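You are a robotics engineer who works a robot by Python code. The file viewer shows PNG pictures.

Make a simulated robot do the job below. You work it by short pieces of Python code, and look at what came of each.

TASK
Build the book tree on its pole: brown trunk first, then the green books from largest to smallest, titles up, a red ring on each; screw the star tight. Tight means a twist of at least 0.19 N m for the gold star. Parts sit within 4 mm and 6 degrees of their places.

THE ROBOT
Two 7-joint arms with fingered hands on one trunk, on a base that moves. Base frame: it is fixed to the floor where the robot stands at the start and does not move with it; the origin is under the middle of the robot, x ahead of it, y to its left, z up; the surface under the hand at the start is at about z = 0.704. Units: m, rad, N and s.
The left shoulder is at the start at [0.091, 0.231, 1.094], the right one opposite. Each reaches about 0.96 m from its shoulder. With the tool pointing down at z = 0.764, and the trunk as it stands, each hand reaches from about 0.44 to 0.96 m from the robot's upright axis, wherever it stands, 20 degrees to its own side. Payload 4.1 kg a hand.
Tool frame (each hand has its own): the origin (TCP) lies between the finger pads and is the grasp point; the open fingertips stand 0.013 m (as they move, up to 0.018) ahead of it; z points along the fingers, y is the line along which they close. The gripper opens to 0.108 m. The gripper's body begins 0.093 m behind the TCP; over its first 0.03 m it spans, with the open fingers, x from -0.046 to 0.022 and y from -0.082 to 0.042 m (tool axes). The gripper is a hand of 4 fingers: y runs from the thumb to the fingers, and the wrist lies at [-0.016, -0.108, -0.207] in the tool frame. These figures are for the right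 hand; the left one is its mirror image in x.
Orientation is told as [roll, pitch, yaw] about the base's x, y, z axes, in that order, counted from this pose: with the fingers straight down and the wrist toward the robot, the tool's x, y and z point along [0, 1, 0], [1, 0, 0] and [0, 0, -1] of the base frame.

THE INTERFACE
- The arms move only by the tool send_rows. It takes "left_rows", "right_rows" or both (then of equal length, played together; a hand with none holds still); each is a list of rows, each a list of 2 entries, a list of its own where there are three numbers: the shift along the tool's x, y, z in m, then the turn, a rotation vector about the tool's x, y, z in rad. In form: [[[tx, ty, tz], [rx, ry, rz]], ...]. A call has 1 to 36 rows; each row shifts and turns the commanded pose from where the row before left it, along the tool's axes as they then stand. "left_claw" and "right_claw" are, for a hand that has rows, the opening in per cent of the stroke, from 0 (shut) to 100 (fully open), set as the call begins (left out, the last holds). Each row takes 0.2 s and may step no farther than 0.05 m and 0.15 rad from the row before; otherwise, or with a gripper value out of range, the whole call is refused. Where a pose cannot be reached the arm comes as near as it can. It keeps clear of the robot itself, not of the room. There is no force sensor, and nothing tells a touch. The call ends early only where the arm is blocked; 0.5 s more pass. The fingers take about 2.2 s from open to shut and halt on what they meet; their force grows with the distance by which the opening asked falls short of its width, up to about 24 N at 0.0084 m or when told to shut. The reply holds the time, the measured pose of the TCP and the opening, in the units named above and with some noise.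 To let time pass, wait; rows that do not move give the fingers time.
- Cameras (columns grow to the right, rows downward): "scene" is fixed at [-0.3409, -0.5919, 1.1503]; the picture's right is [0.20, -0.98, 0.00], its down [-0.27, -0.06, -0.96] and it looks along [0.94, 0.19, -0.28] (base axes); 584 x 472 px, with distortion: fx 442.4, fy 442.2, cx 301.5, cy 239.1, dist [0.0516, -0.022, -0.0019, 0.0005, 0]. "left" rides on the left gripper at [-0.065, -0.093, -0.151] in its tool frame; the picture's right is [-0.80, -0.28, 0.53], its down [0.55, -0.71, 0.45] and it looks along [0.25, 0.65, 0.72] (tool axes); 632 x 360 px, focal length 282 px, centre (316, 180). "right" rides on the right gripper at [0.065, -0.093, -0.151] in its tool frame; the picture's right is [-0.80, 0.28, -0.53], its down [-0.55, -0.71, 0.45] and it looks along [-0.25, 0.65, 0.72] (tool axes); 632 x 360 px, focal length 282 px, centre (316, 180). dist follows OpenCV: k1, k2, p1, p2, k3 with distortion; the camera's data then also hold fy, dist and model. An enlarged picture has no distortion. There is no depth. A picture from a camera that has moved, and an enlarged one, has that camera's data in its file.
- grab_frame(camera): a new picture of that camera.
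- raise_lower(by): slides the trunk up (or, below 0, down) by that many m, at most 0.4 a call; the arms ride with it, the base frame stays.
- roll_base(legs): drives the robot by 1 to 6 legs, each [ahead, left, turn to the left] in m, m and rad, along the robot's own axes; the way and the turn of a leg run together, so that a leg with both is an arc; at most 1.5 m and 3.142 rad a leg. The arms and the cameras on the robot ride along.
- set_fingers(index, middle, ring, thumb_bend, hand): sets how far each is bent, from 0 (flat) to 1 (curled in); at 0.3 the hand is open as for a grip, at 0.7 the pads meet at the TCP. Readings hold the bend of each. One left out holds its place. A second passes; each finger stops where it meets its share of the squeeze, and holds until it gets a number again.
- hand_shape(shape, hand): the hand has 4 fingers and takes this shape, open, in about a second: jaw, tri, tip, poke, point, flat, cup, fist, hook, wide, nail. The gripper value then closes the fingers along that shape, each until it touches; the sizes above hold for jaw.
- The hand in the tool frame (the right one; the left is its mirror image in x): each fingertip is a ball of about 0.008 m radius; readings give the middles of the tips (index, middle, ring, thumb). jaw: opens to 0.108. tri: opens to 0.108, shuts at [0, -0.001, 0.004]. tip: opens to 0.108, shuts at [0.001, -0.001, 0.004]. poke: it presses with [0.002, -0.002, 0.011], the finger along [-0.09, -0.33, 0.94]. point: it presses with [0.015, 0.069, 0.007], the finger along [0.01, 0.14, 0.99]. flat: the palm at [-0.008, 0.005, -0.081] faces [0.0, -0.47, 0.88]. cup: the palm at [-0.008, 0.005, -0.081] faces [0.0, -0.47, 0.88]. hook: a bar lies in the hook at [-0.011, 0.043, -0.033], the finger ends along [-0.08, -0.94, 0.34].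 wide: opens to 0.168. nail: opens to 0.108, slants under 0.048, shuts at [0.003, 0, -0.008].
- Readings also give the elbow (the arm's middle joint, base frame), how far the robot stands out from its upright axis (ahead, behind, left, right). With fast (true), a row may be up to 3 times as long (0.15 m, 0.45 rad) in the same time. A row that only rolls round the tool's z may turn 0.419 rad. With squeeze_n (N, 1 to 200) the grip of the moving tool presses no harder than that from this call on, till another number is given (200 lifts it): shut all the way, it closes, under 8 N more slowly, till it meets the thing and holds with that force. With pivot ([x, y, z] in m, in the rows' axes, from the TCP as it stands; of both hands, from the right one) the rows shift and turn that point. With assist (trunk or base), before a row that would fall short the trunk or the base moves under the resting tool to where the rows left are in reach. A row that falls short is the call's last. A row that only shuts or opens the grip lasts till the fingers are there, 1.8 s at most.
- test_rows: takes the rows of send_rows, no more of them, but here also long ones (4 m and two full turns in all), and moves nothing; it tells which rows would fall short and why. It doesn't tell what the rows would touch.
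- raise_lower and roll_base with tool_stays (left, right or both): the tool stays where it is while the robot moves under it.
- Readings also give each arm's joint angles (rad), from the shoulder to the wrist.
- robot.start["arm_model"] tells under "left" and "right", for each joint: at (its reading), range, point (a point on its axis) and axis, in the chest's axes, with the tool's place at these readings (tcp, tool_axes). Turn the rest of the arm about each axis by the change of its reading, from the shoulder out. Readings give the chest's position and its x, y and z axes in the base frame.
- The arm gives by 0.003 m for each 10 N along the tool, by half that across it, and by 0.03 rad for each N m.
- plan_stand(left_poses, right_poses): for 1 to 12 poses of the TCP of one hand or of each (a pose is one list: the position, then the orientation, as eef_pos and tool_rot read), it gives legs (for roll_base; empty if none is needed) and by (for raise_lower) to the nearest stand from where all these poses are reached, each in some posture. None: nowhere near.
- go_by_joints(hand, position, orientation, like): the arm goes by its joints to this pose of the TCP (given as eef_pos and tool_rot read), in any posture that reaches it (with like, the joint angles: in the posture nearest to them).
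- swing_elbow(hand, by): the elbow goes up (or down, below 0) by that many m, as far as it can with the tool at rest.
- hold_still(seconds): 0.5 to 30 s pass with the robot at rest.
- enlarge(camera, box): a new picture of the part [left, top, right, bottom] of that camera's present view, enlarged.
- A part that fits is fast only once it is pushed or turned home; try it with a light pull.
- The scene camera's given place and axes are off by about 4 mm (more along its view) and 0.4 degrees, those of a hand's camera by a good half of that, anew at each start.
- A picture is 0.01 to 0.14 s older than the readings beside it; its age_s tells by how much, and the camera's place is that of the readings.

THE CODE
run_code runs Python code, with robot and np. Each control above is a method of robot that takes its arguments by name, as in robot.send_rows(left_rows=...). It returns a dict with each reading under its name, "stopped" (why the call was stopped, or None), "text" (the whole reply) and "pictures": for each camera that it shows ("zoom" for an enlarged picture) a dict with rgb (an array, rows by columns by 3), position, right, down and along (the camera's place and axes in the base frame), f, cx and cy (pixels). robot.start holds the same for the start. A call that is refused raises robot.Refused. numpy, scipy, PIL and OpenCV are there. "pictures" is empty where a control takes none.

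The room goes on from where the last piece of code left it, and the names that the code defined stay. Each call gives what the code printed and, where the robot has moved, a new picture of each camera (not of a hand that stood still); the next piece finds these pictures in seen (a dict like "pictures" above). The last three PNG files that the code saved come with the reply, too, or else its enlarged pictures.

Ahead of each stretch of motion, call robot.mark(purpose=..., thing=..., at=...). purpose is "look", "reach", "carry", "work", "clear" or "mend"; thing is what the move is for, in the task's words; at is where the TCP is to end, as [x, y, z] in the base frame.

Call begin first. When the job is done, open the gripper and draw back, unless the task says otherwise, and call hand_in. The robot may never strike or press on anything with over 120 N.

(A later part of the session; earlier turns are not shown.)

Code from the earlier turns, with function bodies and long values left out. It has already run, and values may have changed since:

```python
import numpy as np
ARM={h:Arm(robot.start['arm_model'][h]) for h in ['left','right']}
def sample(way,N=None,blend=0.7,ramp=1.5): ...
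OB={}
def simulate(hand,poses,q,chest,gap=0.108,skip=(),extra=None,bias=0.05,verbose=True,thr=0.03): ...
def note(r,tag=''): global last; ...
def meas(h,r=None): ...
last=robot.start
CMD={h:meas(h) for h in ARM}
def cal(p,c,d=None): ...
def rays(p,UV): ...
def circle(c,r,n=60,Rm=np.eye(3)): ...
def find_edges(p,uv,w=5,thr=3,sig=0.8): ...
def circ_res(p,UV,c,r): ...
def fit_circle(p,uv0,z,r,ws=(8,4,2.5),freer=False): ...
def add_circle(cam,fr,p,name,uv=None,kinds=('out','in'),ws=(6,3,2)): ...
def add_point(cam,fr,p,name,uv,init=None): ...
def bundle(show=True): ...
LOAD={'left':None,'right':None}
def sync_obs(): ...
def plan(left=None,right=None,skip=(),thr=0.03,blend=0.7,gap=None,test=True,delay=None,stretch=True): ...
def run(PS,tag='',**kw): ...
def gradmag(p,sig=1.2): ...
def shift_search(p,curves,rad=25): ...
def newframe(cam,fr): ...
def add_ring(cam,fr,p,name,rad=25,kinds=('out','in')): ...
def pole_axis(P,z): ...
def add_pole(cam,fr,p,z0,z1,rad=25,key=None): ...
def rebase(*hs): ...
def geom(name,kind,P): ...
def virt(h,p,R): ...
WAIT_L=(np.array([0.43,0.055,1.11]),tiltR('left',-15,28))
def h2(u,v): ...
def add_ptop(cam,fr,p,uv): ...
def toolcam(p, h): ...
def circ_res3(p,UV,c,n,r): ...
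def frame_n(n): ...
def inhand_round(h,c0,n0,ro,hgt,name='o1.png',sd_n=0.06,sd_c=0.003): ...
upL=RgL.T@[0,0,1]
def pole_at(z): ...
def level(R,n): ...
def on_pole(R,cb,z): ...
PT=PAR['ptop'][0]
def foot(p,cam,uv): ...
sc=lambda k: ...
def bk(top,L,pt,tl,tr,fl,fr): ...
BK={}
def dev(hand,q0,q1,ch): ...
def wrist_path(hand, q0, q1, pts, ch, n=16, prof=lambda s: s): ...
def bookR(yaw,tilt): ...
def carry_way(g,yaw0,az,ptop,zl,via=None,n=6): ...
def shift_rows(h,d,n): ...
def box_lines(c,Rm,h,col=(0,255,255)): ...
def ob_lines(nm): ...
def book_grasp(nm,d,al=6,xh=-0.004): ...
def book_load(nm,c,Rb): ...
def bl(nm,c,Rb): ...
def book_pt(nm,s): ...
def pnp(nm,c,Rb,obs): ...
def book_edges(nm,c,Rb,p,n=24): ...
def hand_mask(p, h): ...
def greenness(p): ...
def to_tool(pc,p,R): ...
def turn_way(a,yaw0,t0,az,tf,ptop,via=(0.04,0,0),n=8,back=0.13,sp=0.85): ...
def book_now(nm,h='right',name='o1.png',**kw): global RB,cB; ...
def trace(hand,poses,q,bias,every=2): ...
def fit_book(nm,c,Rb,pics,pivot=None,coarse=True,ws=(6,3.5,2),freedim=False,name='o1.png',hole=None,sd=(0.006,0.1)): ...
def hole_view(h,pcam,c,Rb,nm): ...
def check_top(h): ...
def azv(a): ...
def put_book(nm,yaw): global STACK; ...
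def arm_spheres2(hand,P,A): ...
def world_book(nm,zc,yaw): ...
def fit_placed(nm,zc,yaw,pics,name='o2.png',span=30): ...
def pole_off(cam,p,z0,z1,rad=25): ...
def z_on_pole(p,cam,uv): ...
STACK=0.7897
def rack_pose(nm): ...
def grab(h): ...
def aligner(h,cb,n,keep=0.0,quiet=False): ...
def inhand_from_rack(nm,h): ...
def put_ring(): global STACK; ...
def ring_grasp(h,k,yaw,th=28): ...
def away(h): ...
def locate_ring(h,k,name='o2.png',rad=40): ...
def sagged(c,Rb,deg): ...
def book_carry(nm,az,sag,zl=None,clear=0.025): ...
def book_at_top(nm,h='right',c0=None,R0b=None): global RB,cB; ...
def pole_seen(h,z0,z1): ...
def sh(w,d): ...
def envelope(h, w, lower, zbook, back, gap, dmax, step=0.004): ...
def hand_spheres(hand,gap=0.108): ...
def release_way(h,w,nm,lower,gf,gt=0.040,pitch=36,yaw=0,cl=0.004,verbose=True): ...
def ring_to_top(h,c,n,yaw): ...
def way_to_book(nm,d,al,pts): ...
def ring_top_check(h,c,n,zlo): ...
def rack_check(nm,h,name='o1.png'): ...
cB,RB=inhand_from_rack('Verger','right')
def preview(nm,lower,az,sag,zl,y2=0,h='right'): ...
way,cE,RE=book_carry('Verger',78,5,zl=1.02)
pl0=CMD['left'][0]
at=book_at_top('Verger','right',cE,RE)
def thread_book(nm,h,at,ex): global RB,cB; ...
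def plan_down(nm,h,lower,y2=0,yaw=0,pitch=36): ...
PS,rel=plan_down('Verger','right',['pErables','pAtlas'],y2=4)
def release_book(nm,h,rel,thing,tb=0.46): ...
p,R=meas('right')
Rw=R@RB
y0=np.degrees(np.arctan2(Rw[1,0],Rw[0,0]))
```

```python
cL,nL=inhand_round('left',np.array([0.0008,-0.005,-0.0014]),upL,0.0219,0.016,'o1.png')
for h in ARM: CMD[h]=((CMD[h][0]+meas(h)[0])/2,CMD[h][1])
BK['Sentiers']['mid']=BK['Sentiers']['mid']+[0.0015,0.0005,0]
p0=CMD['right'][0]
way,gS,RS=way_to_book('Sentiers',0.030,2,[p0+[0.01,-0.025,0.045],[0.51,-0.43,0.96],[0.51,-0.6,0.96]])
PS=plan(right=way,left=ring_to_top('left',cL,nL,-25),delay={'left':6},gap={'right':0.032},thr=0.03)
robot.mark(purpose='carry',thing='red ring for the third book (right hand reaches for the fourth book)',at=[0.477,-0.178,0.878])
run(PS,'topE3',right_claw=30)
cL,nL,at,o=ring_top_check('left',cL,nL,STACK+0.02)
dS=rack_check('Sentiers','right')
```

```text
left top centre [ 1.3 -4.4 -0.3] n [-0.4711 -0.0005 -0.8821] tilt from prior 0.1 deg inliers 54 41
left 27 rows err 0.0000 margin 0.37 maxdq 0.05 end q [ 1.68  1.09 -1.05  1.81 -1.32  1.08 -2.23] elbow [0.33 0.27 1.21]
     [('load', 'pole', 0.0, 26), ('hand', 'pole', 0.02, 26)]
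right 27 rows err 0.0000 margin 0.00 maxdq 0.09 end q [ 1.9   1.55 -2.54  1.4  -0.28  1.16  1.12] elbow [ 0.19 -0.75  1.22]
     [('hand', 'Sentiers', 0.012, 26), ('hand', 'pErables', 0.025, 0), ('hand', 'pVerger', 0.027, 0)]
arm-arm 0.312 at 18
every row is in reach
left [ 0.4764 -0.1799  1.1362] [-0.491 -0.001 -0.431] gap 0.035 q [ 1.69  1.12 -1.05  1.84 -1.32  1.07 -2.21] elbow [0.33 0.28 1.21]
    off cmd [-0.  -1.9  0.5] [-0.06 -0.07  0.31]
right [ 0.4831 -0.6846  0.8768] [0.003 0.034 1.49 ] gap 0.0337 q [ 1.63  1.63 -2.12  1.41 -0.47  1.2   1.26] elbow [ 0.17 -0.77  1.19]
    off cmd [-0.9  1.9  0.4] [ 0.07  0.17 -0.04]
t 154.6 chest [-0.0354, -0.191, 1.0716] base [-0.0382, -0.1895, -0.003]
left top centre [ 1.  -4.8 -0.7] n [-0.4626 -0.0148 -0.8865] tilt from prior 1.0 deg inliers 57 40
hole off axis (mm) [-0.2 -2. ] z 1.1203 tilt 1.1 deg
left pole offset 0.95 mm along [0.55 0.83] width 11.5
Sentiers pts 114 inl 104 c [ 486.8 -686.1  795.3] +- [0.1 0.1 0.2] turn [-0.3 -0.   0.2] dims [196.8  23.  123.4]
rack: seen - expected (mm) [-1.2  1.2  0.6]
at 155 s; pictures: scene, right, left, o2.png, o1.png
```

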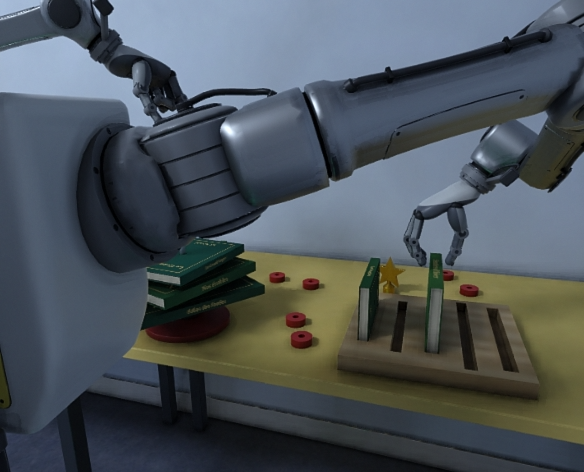

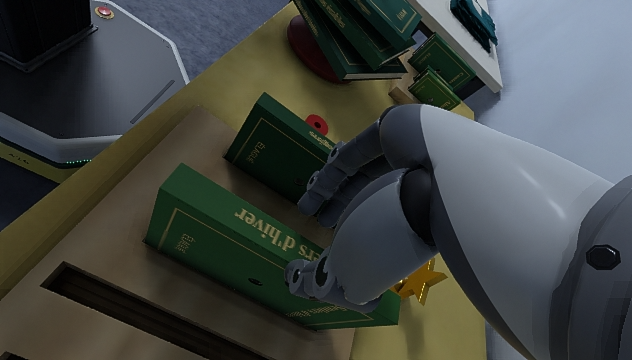

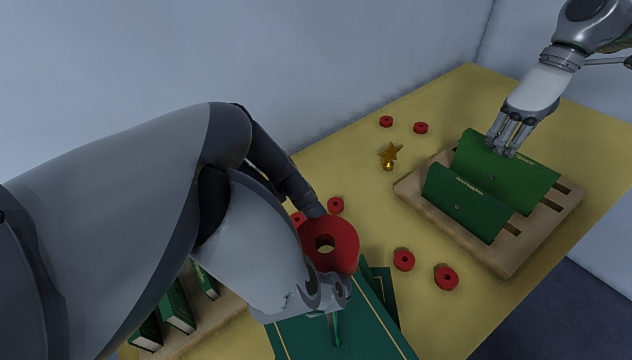

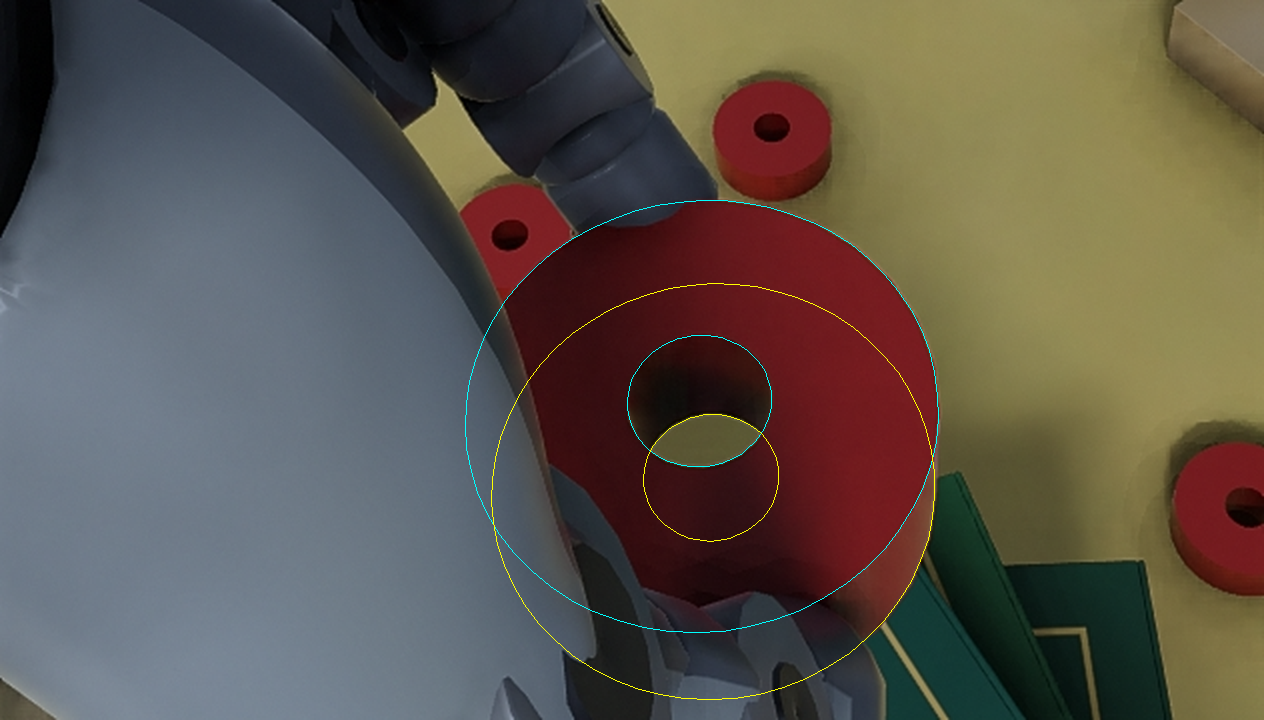

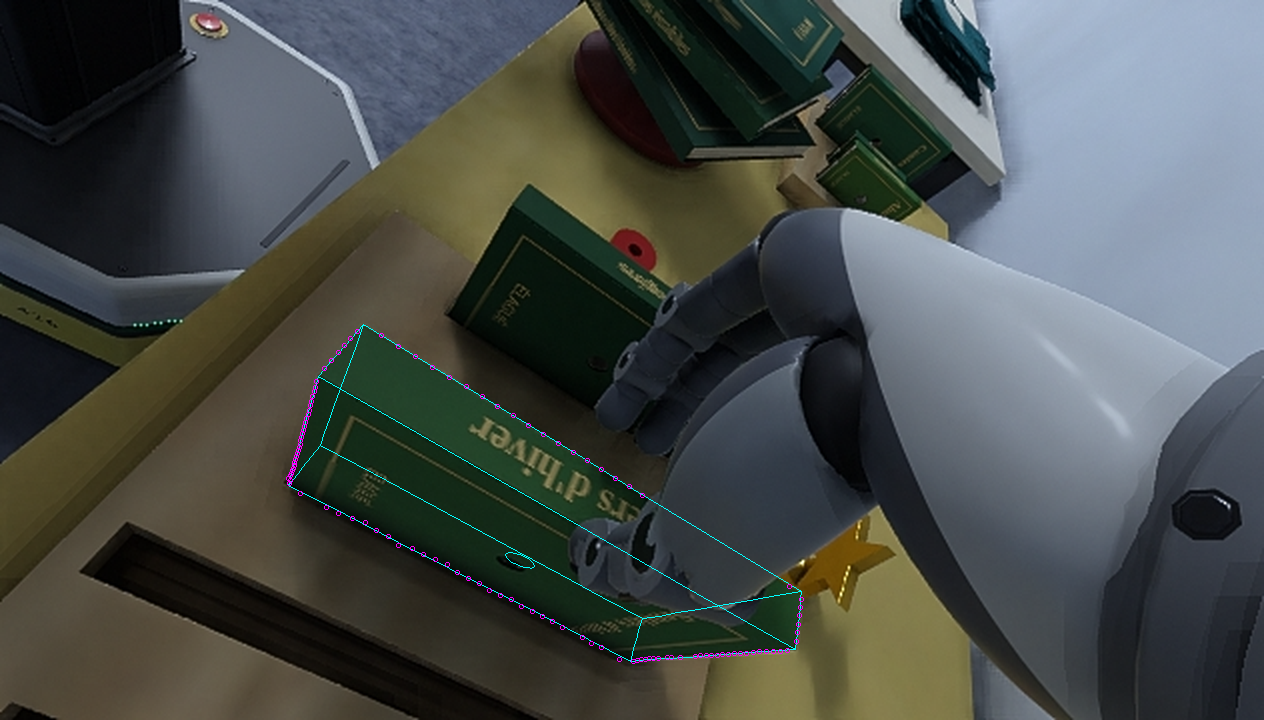

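```python
import inspect
BK['Sentiers']['mid']+=dS*[0.8,0.8,0]; gS,RS,cB,RB=book_grasp('Sentiers',0.030,al=2,xh=-0.0015); rebase('right'); ex=o[0]*o[1]*800
PS=plan(left=[sh(at(PT+0.006,0.1),ex),sh(at(PT-0.02,0.14),ex),sh(at(PT-0.04,0.3),ex)],right=[(gS+[0,0,0.04],RS,0.3),(gS,RS,0.25)],blend=0.3,test=False)
robot.mark(purpose='carry',thing='red ring onto the pole (right hand reaches for the next green book)',at=PS['left'][-1][0].tolist())
run(PS,'inE')
cL2,nL2=inhand_round('left',cL,nL,0.0219,0.016,'o2.png');at=aligner('left',cL2-nL2*0.016,nL2,keep=0.6)
print(cL,cL2)
```

```text
left 9 rows err 0.0000 margin 0.63 maxdq 0.02 end q [ 1.62  1.11 -1.09  1.88 -1.38  1.02 -2.2 ] elbow [0.34 0.28 1.19]
     [('load', 'pole', -0.025, 8), ('hand', 'pole', 0.007, 8)]
right 9 rows err 0.0000 margin 0.44 maxdq 0.02 end q [ 1.52  1.58 -2.12  1.39 -0.41  1.12  1.18] elbow [ 0.19 -0.77  1.17]
     [('hand', 'Sentiers', 0.002, 3)]
arm-arm 0.315 at 0
left [ 0.4746 -0.177   1.0828] [-0.484  0.015 -0.431] gap 0.0365 q [ 1.61  1.12 -1.09  1.91 -1.4   1.   -2.18] elbow [0.33 0.29 1.19]
    off cmd [-2.7 -1.4  0. ] [-0.21  0.01  0.3 ]
right [ 0.4866 -0.6869  0.8281] [0.003 0.034 1.49 ] gap 0.0337 q [ 1.52  1.58 -2.12  1.39 -0.42  1.12  1.18] elbow [ 0.19 -0.78  1.17]
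    off cmd [ 1.  -1.2  1.7] [ 0.07  0.17 -0.04]
t 156.9 chest [-0.0357, -0.1922, 1.0754] base [-0.0382, -0.1895, -0.003]
left top centre [ 0.6 -3.8 -1.2] n [-0.4651 -0.0057 -0.8853] tilt from prior 0.5 deg inliers 53 35
hole off axis (mm) [-1.5  0.6] z 1.0676 tilt 0.5 deg
[ 0.001  -0.0048 -0.0007] [ 0.0006 -0.0038 -0.0012]
at 157 s; pictures: scene, right, left, o2.png
```

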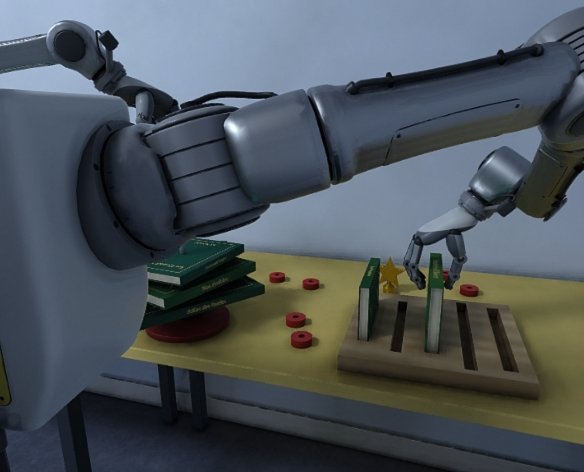

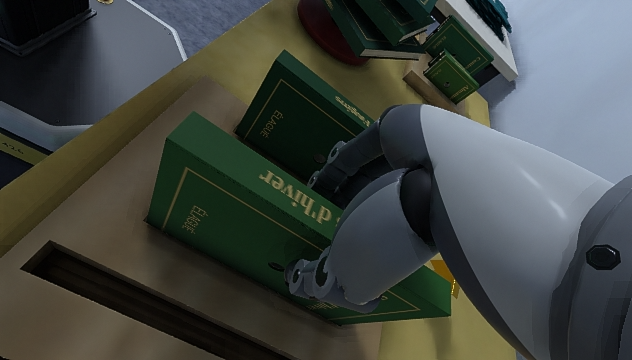

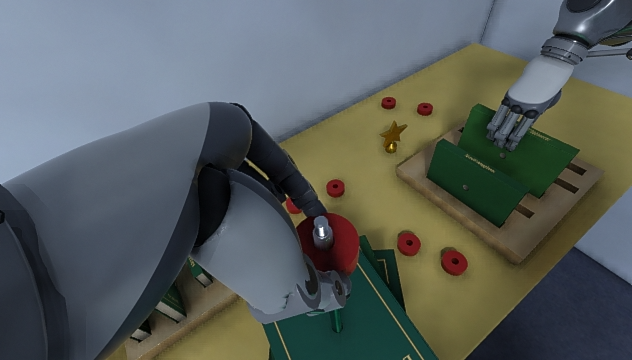

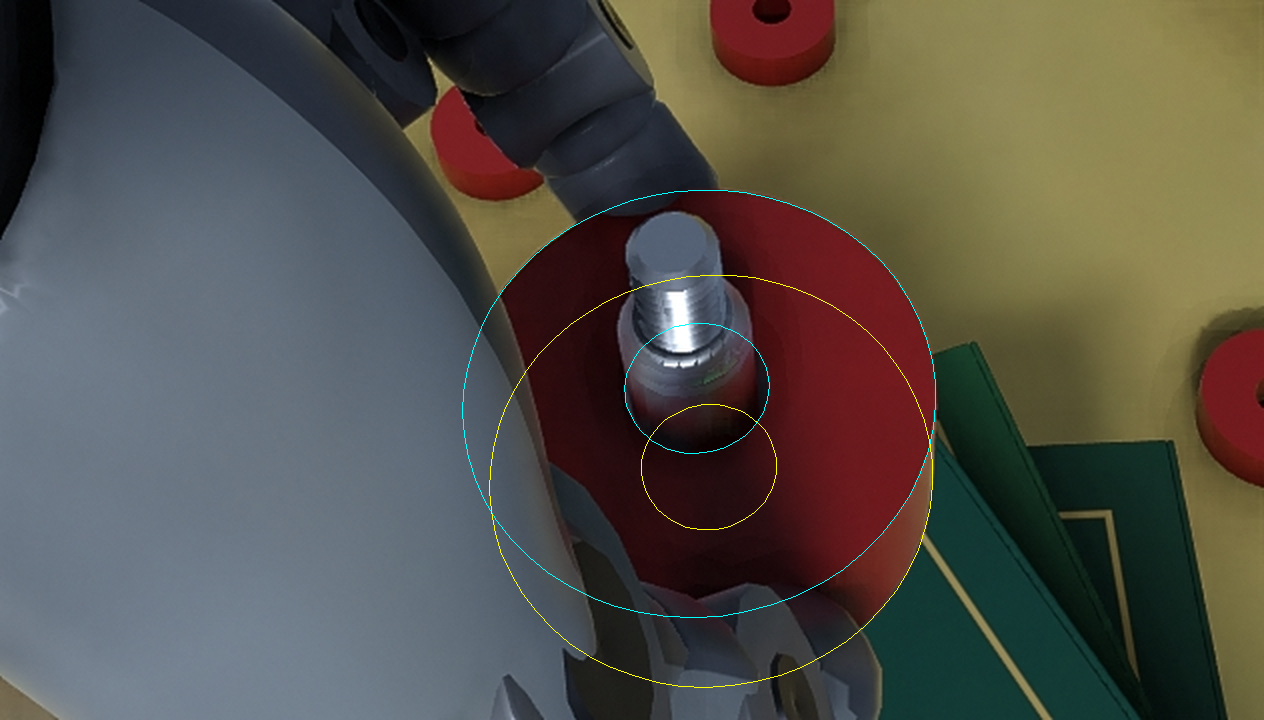

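```python
PS=plan(left=[at(1.03,.5),at(STACK+0.018,.65),at(STACK+0.001,.2)],blend=0.3,thr=0.02,test=False)
robot.mark(purpose='carry',thing='red ring down the pole onto the third book',at=PS['left'][-1][0].tolist())
run(PS,'downE')
c3,n3=inhand_round('left',cL2,nL2,0.0219,0.016,'o2.png');_=aligner('left',c3-n3*0.016,n3);print(STACK)
```

```text
left 11 rows err 0.0000 margin 0.51 maxdq 0.06 end q [ 1.33  1.04 -1.26  2.   -1.82  0.75 -2.07] elbow [0.35 0.29 1.1 ]
     [('load', 'pole', -0.025, 0), ('load', 'pVerger', -0.012, 10), ('hand', 'pVerger', 0.003, 10), ('hand', 'pole', 0.007, 10), ('load', 'pring0.828', 0.007, 10)]
arm-arm 0.316 at 0
left [ 0.4767 -0.1762  0.8794] [-0.478  0.011 -0.431] gap 0.0372 q [ 1.33  1.05 -1.26  2.02 -1.84  0.75 -2.04] elbow [0.35 0.29 1.1 ]
    off cmd [-1.3 -0.6  0.1] [0.21 0.15 0.3 ]
t 159.6 chest [-0.0359, -0.192, 1.0751] base [-0.0382, -0.1895, -0.003]
left top centre [ 0.6 -5.1 -1.8] n [-0.4551 -0.002  -0.8904] tilt from prior 0.7 deg inliers 51 27
hole off axis (mm) [-0.7  1.9] z 0.8647 tilt 0.6 deg
0.8630402686061805
at 160 s; pictures: scene, left, o2.png
```

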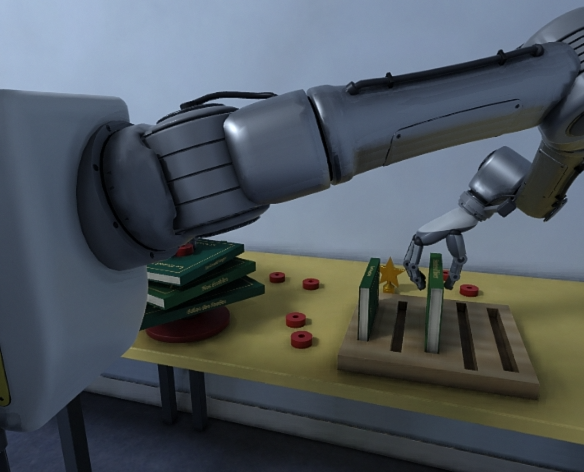

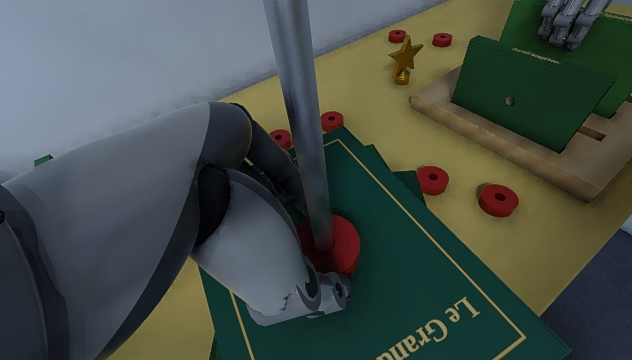

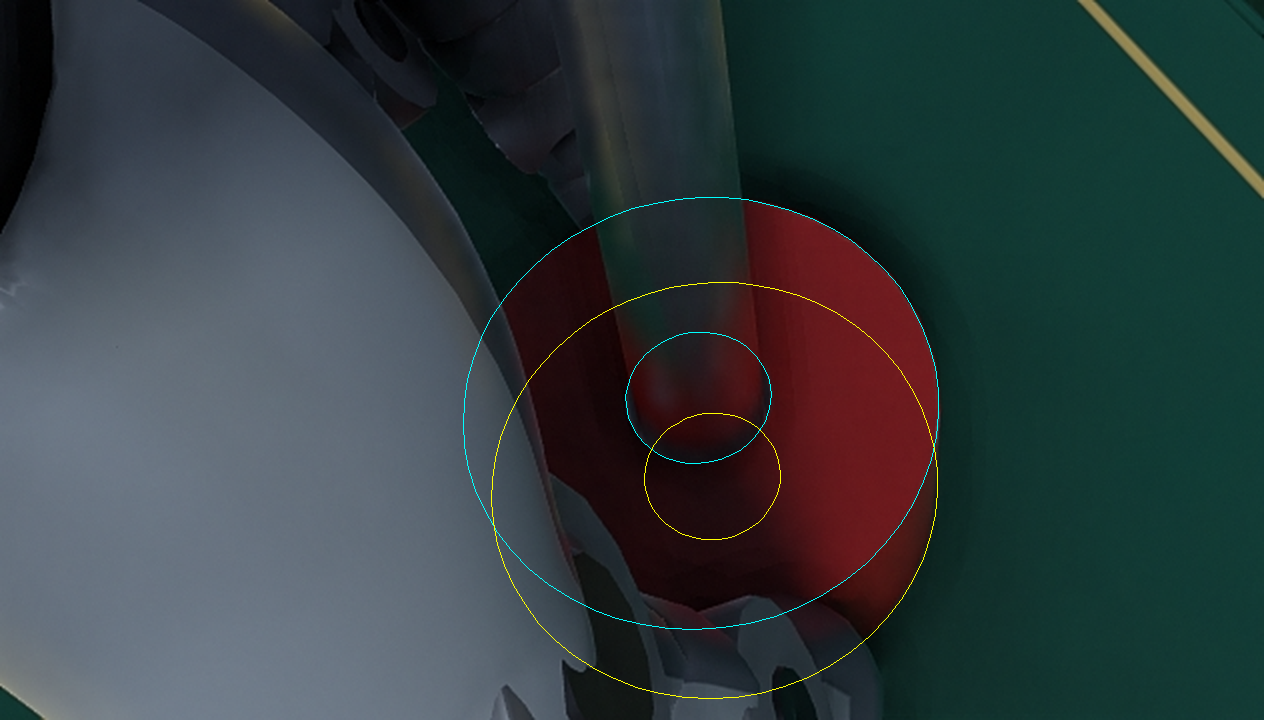

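```python
nm='Sentiers'
cB,RB=inhand_from_rack(nm,'right')
robot.mark(purpose='clear',thing='red ring (right hand grips the next green book)',at=CMD['left'][0].tolist())
run({'left':[CMD['left']],'right':[CMD['right']]},'gS',left_claw=68,right_claw=0,squeeze_n=200); LOAD['left']=None; put_ring(); OB.pop(nm); LOAD['right']=book_load(nm,cB,RB)
print(last['right_fingertips'],last['left_fingertips'])
p0,Rl=CMD['left'];aw=away('left');pr,Rr=CMD['right']
PS=plan(left=[(p0+aw*0.045+[0,0,0.02],Rl,0.5),(p0+aw*0.12+[0,0,0.06],Rl,0.9),WAIT_L],right=[(pr+[0,0,0.03],Rr,0.35),(np.r_[pr[:2],1.0],Rr,0.9)],thr=0.02,blend=0.4,skip=['rackR'])
```

```text
left [ 0.4766 -0.1764  0.8792] [-0.476  0.011 -0.431] gap 0.0748 q [ 1.33  1.04 -1.26  2.02 -1.84  0.75 -2.04] elbow [0.35 0.29 1.1 ]
    off cmd [-1.4 -0.8 -0.1] [0.32 0.11 0.3 ]
right [ 0.4862 -0.6867  0.8276] [0.003 0.034 1.492] gap 0.017 q [ 1.52  1.58 -2.12  1.39 -0.42  1.12  1.18] elbow [ 0.19 -0.78  1.17]
    off cmd [ 0.6 -1.   1.2] [0.07 0.17 0.08]
t 161.5 chest [-0.0358, -0.192, 1.0751] base [-0.0382, -0.1895, -0.003]
[[0.0081, 0.0153, 0.0043], [-0.0102, 0.0149, 0.004], [-0.0283, 0.0157, -0.0005], [-0.001, -0.018, 0.0028]] [[-0.0006, 0.0438, 0.0049], [0.0092, -0.0038, -0.0516], [0.0274, -0.0071, -0.0596], [0.0052, -0.0456, 0.003]]
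left 12 rows err 0.0000 margin 0.34 maxdq 0.14 end q [ 1.37  1.78 -1.    2.02 -0.99  0.98 -2.66] elbow [0.11 0.41 1.2 ]
     [('hand', 'pVerger', 0.006, 0), ('hand', 'pring0.863', 0.011, 0), ('hand', 'pole', 0.02, 0)]
right 12 rows err 0.0000 margin 0.45 maxdq 0.04 end q [ 1.81  1.66 -2.03  1.32 -0.54  1.45  1.43] elbow [ 0.16 -0.77  1.22]
     [('load', 'table', 0.004, 0)]
arm-arm 0.316 at 11
every row is in reach
at 161 s; pictures: scene, right, left
```

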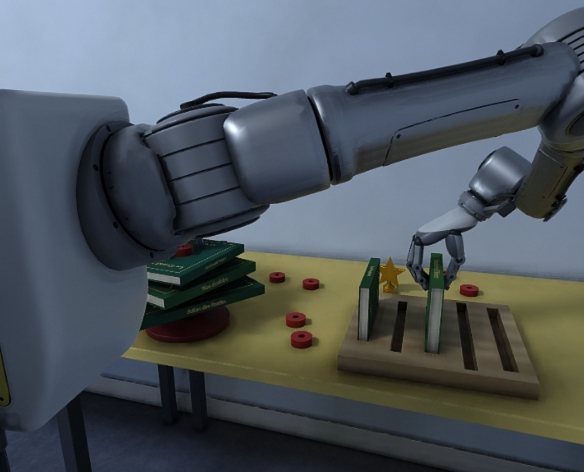

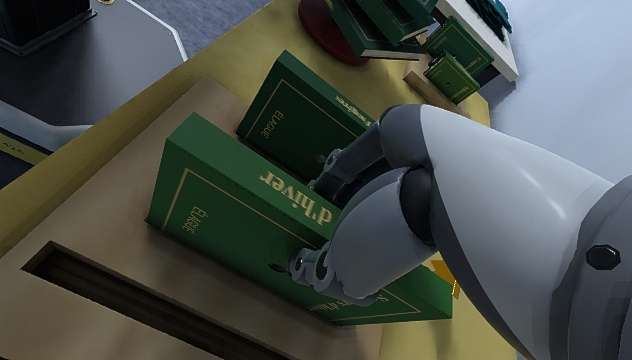

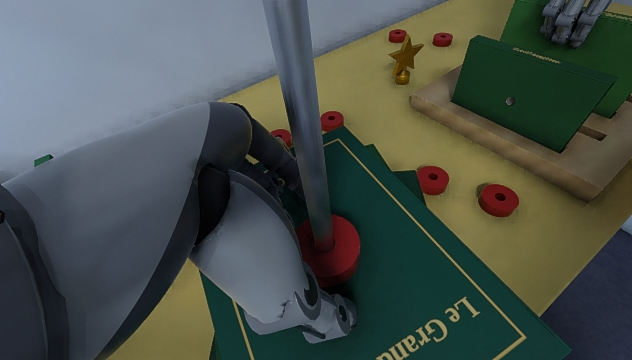

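```python
robot.mark(purpose='carry',thing='fourth green book out of the rack (left hand draws back)',at=PS['right'][-1][0].tolist())
run(PS,'liftS'); book_now(nm)
for az in (76,80,84): preview(nm,'pVerger',az,5,1.02,y2=4)
```

```text
left [0.4313 0.0584 1.1102] [-0.487  0.001 -0.257] gap 0.0747 q [ 1.3   1.8  -0.94  2.02 -0.99  0.97 -2.67] elbow [0.11 0.41 1.2 ]
    off cmd [1.3 3.4 0.2] [0.11 0.03 0.27]
right [ 0.486  -0.6875  1.0011] [0.003 0.034 1.49 ] gap 0.0163 q [ 1.78  1.66 -1.99  1.32 -0.56  1.46  1.44] elbow [ 0.16 -0.77  1.22]
    off cmd [ 0.4 -1.8  1.1] [ 0.07  0.17 -0.04]
t 164.4 chest [-0.0363, -0.1917, 1.0769] base [-0.0382, -0.1895, -0.003]
Sentiers pts 113 inl 112 c [ 0.   1.2 42.2] +- [0.1 0.1 0.1] turn [-0.8 -0.1  0.7] dims [196.8  23.  145.6]
az 76 34 rows [ 1.77  1.41 -1.59  2.16 -0.63  0.42 -0.73] j4max 2.17 j6max 1.69
underside above ring (mm) [42, 35, 23, 17, 13, 8, -1] pole room [24, 26, 22, 19, 18, 36, 68] grip depth 0.036
right 10 rows err 0.0000 margin 0.30 maxdq 0.06 end q [ 1.28  1.25 -1.65  2.16 -0.83  0.12 -1.01] elbow [ 0.29 -0.73  1.1 ]
     []
right 12 rows err 0.0000 margin 0.27 maxdq 0.16 end q [ 2.04  1.15 -2.3   2.12 -0.98  0.46 -0.63] elbow [ 0.3  -0.65  1.28]
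     []
az 80 35 rows [ 1.72  1.4  -1.55  2.12 -0.54  0.49 -0.87] j4max 2.12 j6max 1.69
underside above ring (mm) [42, 35, 24, 18, 13, 8, -1] pole room [24, 26, 22, 19, 18, 36, 68] grip depth 0.036
right 10 rows err 0.0000 margin 0.34 maxdq 0.06 end q [ 1.23  1.24 -1.59  2.13 -0.7   0.21 -1.19] elbow [ 0.29 -0.73  1.09]
     []
right 12 rows err 0.0000 margin 0.34 maxdq 0.15 end q [ 1.98  1.17 -2.22  2.07 -0.95  0.53 -0.75] elbow [ 0.3  -0.66  1.27]
     []
az 84 35 rows [ 1.68  1.38 -1.52  2.07 -0.48  0.57 -0.98] j4max 2.07 j6max 1.69
underside above ring (mm) [42, 35, 25, 18, 13, 8, -1] pole room [24, 26, 22, 19, 18, 36, 68] grip depth 0.036
right 10 rows err 0.0000 margin 0.39 maxdq 0.06 end q [ 1.21  1.23 -1.56  2.08 -0.61  0.31 -1.32] elbow [ 0.29 -0.73  1.09]
     []
right 12 rows err 0.0000 margin 0.43 maxdq 0.13 end q [ 1.91  1.18 -2.14  2.02 -0.94  0.61 -0.84] elbow [ 0.3  -0.66  1.25]
     []
at 164 s; pictures: scene, right, left, o1.png
```

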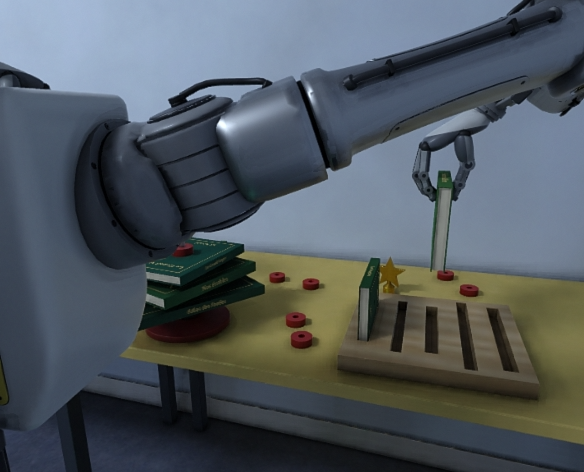

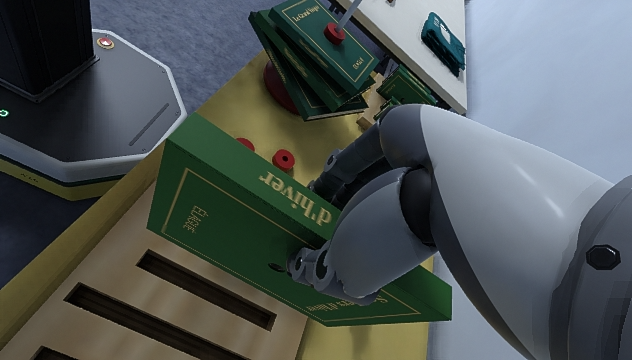

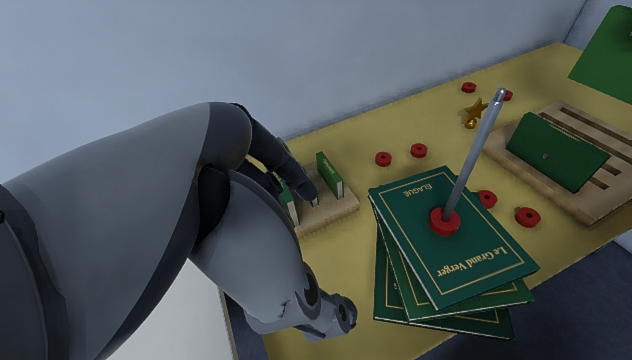

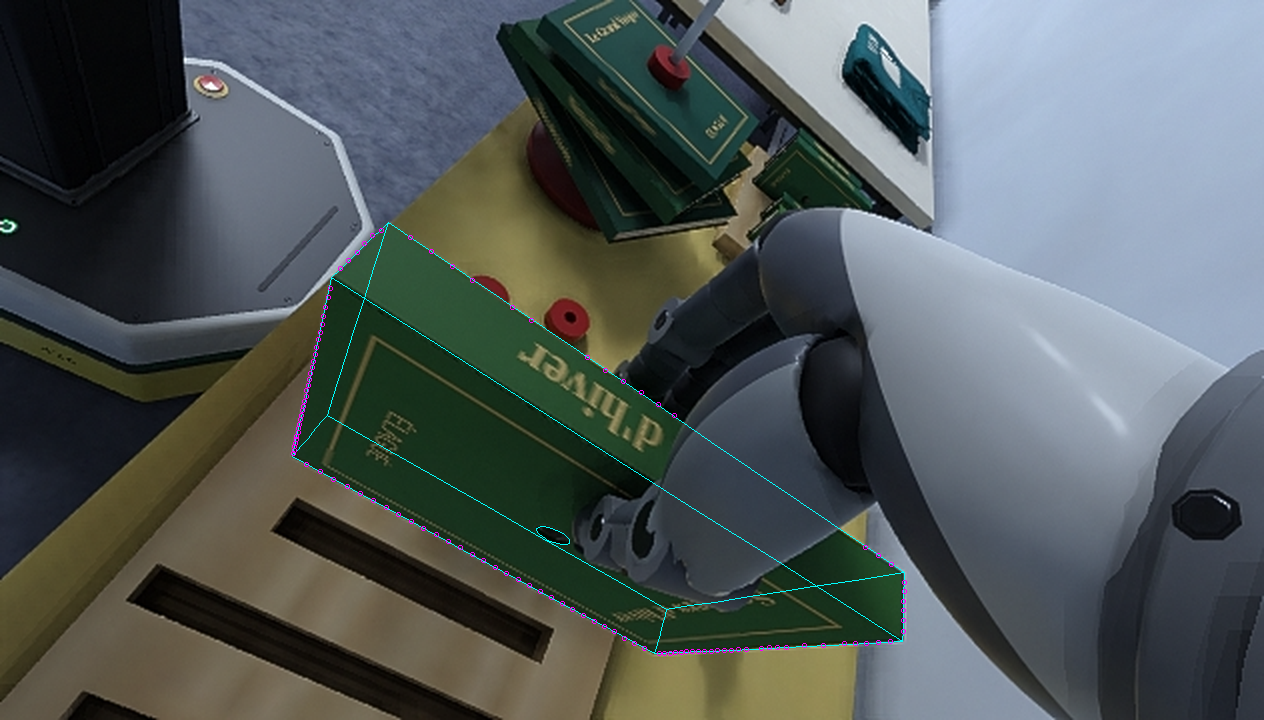

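```python
way,cE,RE=book_carry(nm,82,5,zl=1.02)
PS=plan(right=way,thr=0.04)
robot.mark(purpose='carry',thing='fourth green book to the pole top, title up',at=PS['right'][-1][0].tolist())
run(PS,'carryS');at=book_at_top(nm,'right',cE,RE)
o=pole_seen('left',0.92,1.04);print(o)
```

```text
right 35 rows err 0.0000 margin 0.32 maxdq 0.18 end q [ 1.7   1.39 -1.54  2.1  -0.51  0.53 -0.93] elbow [ 0.26 -0.72  1.22]
     [('load', 'pole', 0.026, 34), ('hand', 'pole', 0.029, 34)]
arm-arm 0.135 at 34
every row is in reach
right [ 0.4721 -0.2175  1.1427] [3.07  1.443 1.358] gap 0.0167 q [ 1.74  1.39 -1.57  2.1  -0.49  0.52 -0.94] elbow [ 0.25 -0.72  1.22]
    off cmd [ 5.  -0.7 -0.1] [-0.39  0.15 -0.14]
t 172.6 chest [-0.036, -0.1893, 1.073] base [-0.0382, -0.1895, -0.003]
Sentiers pts 82 inl 77 c [ 0.6  3.6 42.1] +- [0.2 0.1 0.2] turn [1.  0.8 0.5] dims [196.8  23.  145.6]
Sentiers pts 133 inl 111 c [ 0.6  4.  42.7] +- [0.1 0.1 0.1] turn [ 0.1  0.  -0.1] dims [196.8  23.  145.6]
hole off axis (mm) [5.7 0. ] z 1.1327 tilt 0.9 deg
left pole offset -0.15 mm along [0.91 0.42] width 12.0
(array([0.9071, 0.4209]), np.float64(-0.00015435366367723977))
at 173 s; pictures: scene, right, o1.png, o2.png
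```

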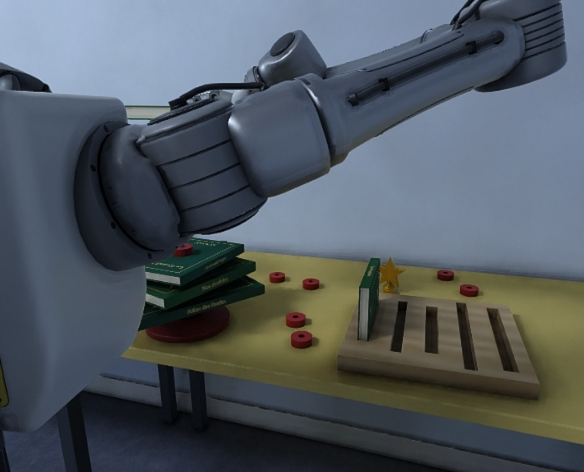

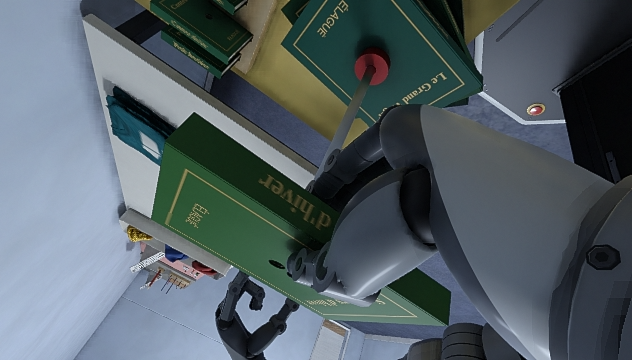

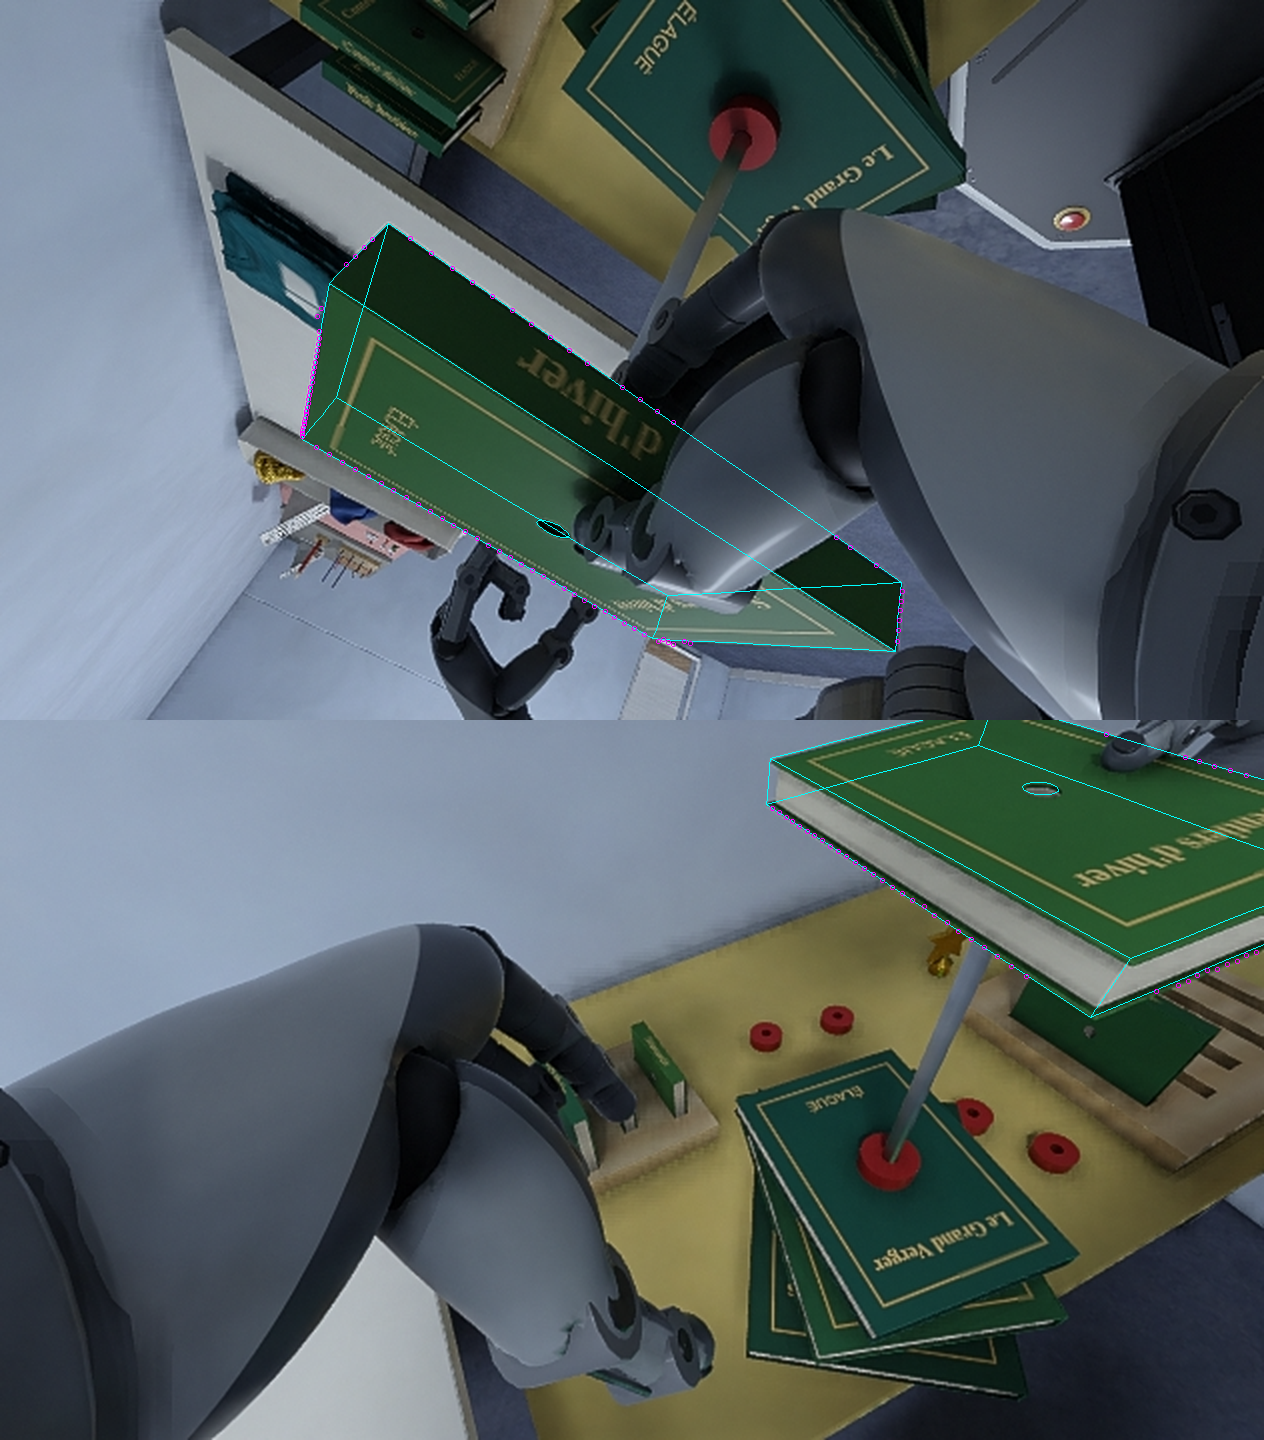

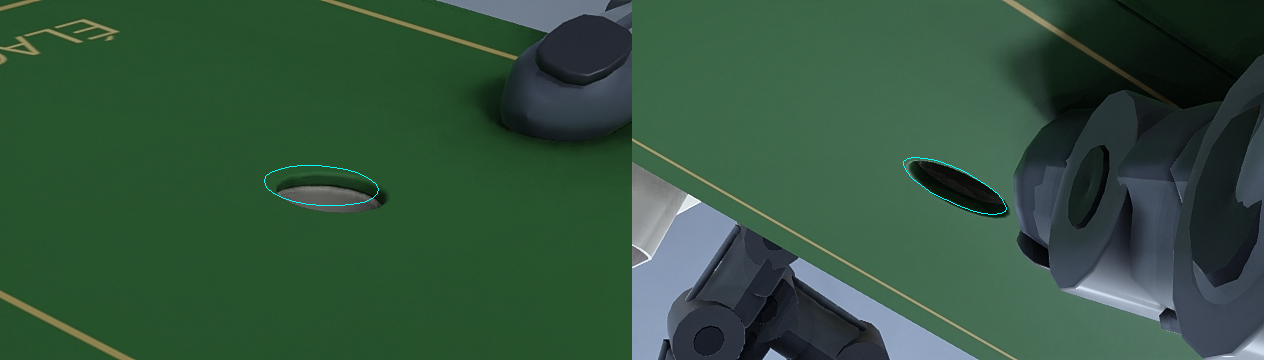

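```python
thread_book(nm,'right',at,np.array([0.5,0.2]))
```

```text
right 11 rows err 0.0000 margin 0.35 maxdq 0.03 end q [ 1.59  1.37 -1.6   2.16 -0.56  0.41 -1.03] elbow [ 0.26 -0.73  1.19]
     []
arm-arm 0.129 at 6
right [ 0.4625 -0.2179  1.0704] [3.009 1.452 1.296] gap 0.0165 q [ 1.61  1.37 -1.62  2.17 -0.56  0.39 -1.02] elbow [ 0.26 -0.73  1.19]
    off cmd [ 0.6 -1.6  2.3] [-0.2   0.28 -0.23]
t 175.3 chest [-0.0357, -0.1896, 1.0725] base [-0.0382, -0.1895, -0.003]
Sentiers pts 152 inl 114 c [ 5.9  3.4 44.7] +- [0.1 0.1 0.1] turn [ 1.8  6.4 -1.1] dims [196.8  23.  145.6]
hole off axis (mm) [1.8 0.9] z 1.0609 tilt 2.1 deg
at 175 s; pictures: scene, right, o1.png
```

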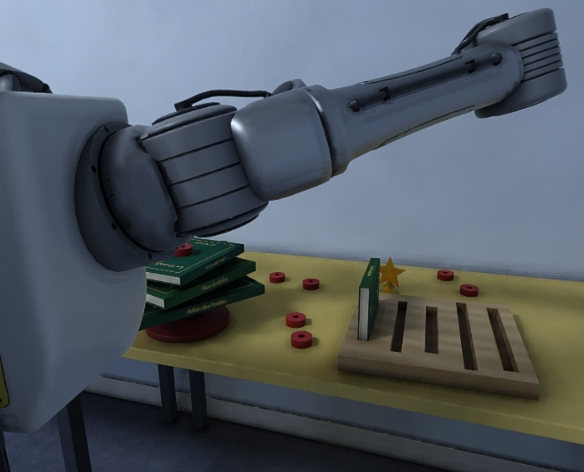

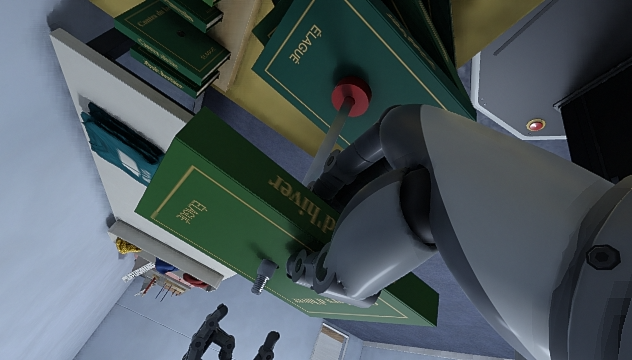

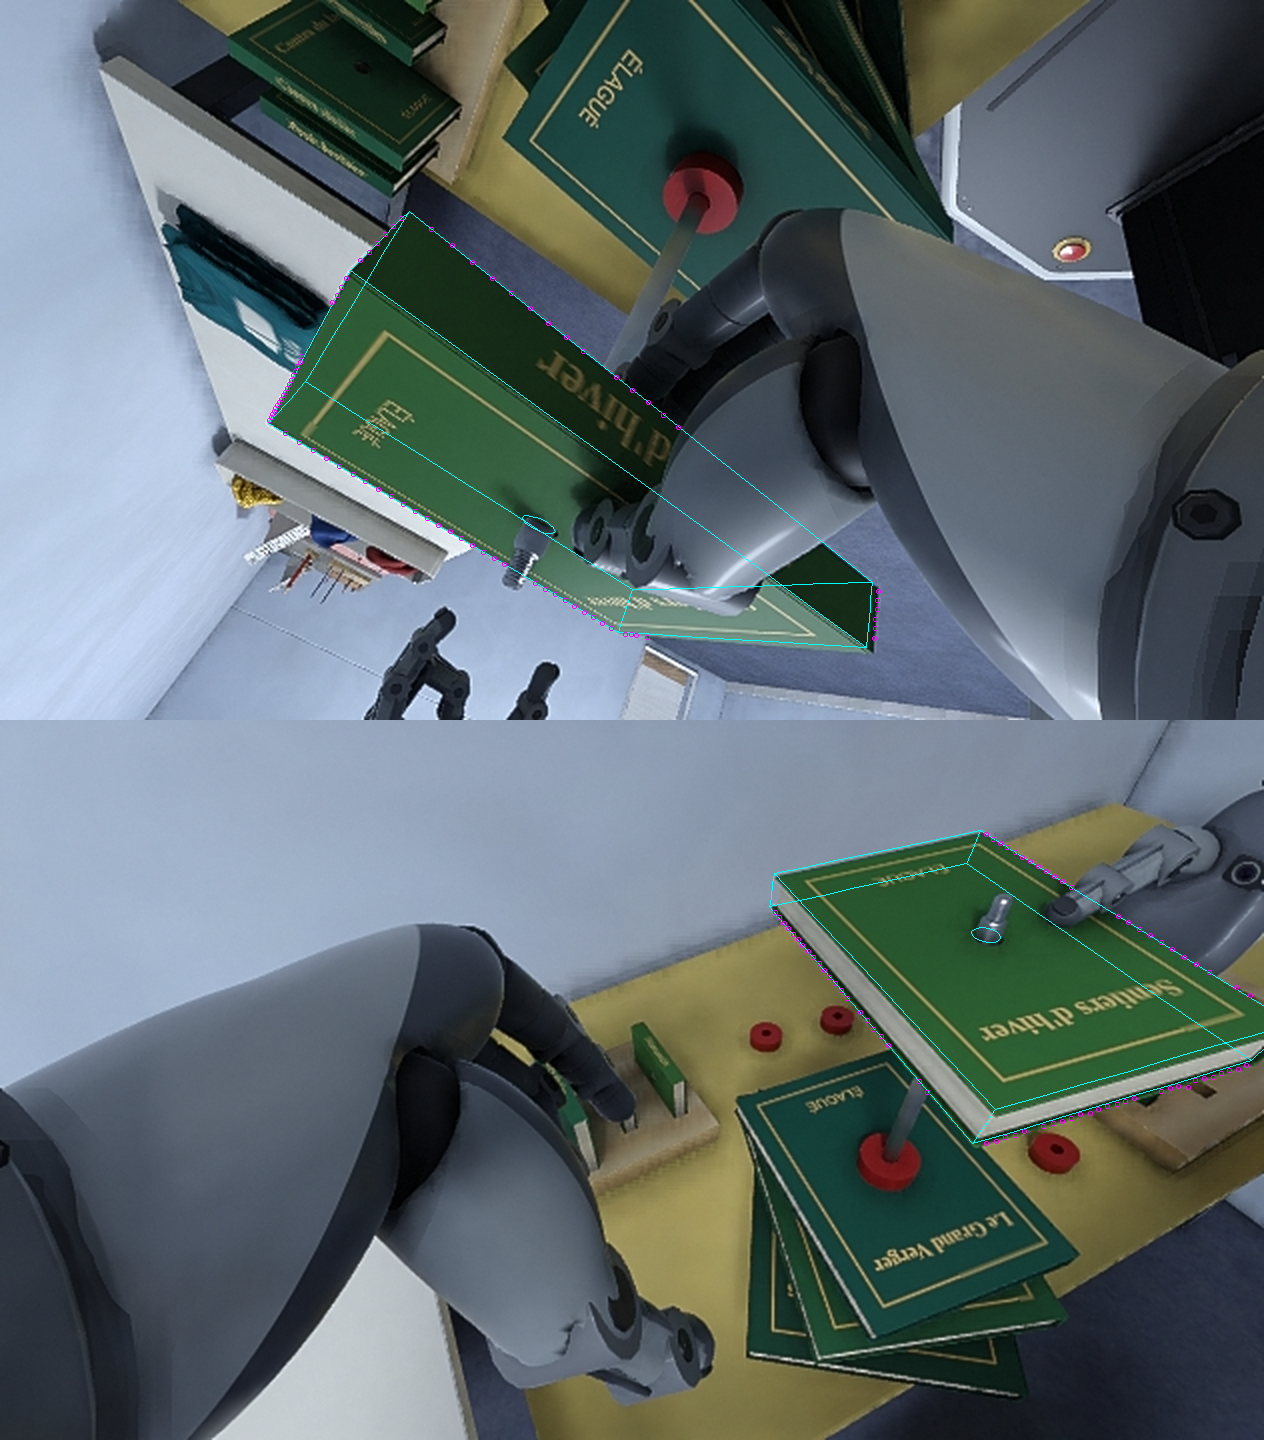

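```python
book_now(nm,coarse=False); PS,rel=plan_down(nm,'right',['pVerger','pErables'],y2=4)
```

```text
Sentiers pts 82 inl 80 c [ 5.4  1.8 42.1] +- [0.1 0.1 0.2] turn [-0.6  0.1  0.1] dims [196.8  23.  145.6]
underside above ring (mm) [40, 33, 22, 16, 12, 8, -1] pole room [23, 25, 22, 19, 18, 35, 67] grip depth 0.036
right 9 rows err 0.0000 margin 0.34 maxdq 0.05 end q [ 1.28  1.25 -1.64  2.13 -0.65  0.24 -1.24] elbow [ 0.29 -0.72  1.1 ]
     []
arm-arm 0.130 at 0
every row is in reach
right 12 rows err 0.0000 margin 0.32 maxdq 0.14 end q [ 2.01  1.15 -2.24  2.07 -0.93  0.55 -0.79] elbow [ 0.3  -0.65  1.27]
     [('hand', 'pVerger', 0.004, 7), ('hand', 'pole', 0.018, 6), ('hand', 'pring0.863', 0.02, 3)]
at 175 s; pictures: scene, o1.png
```

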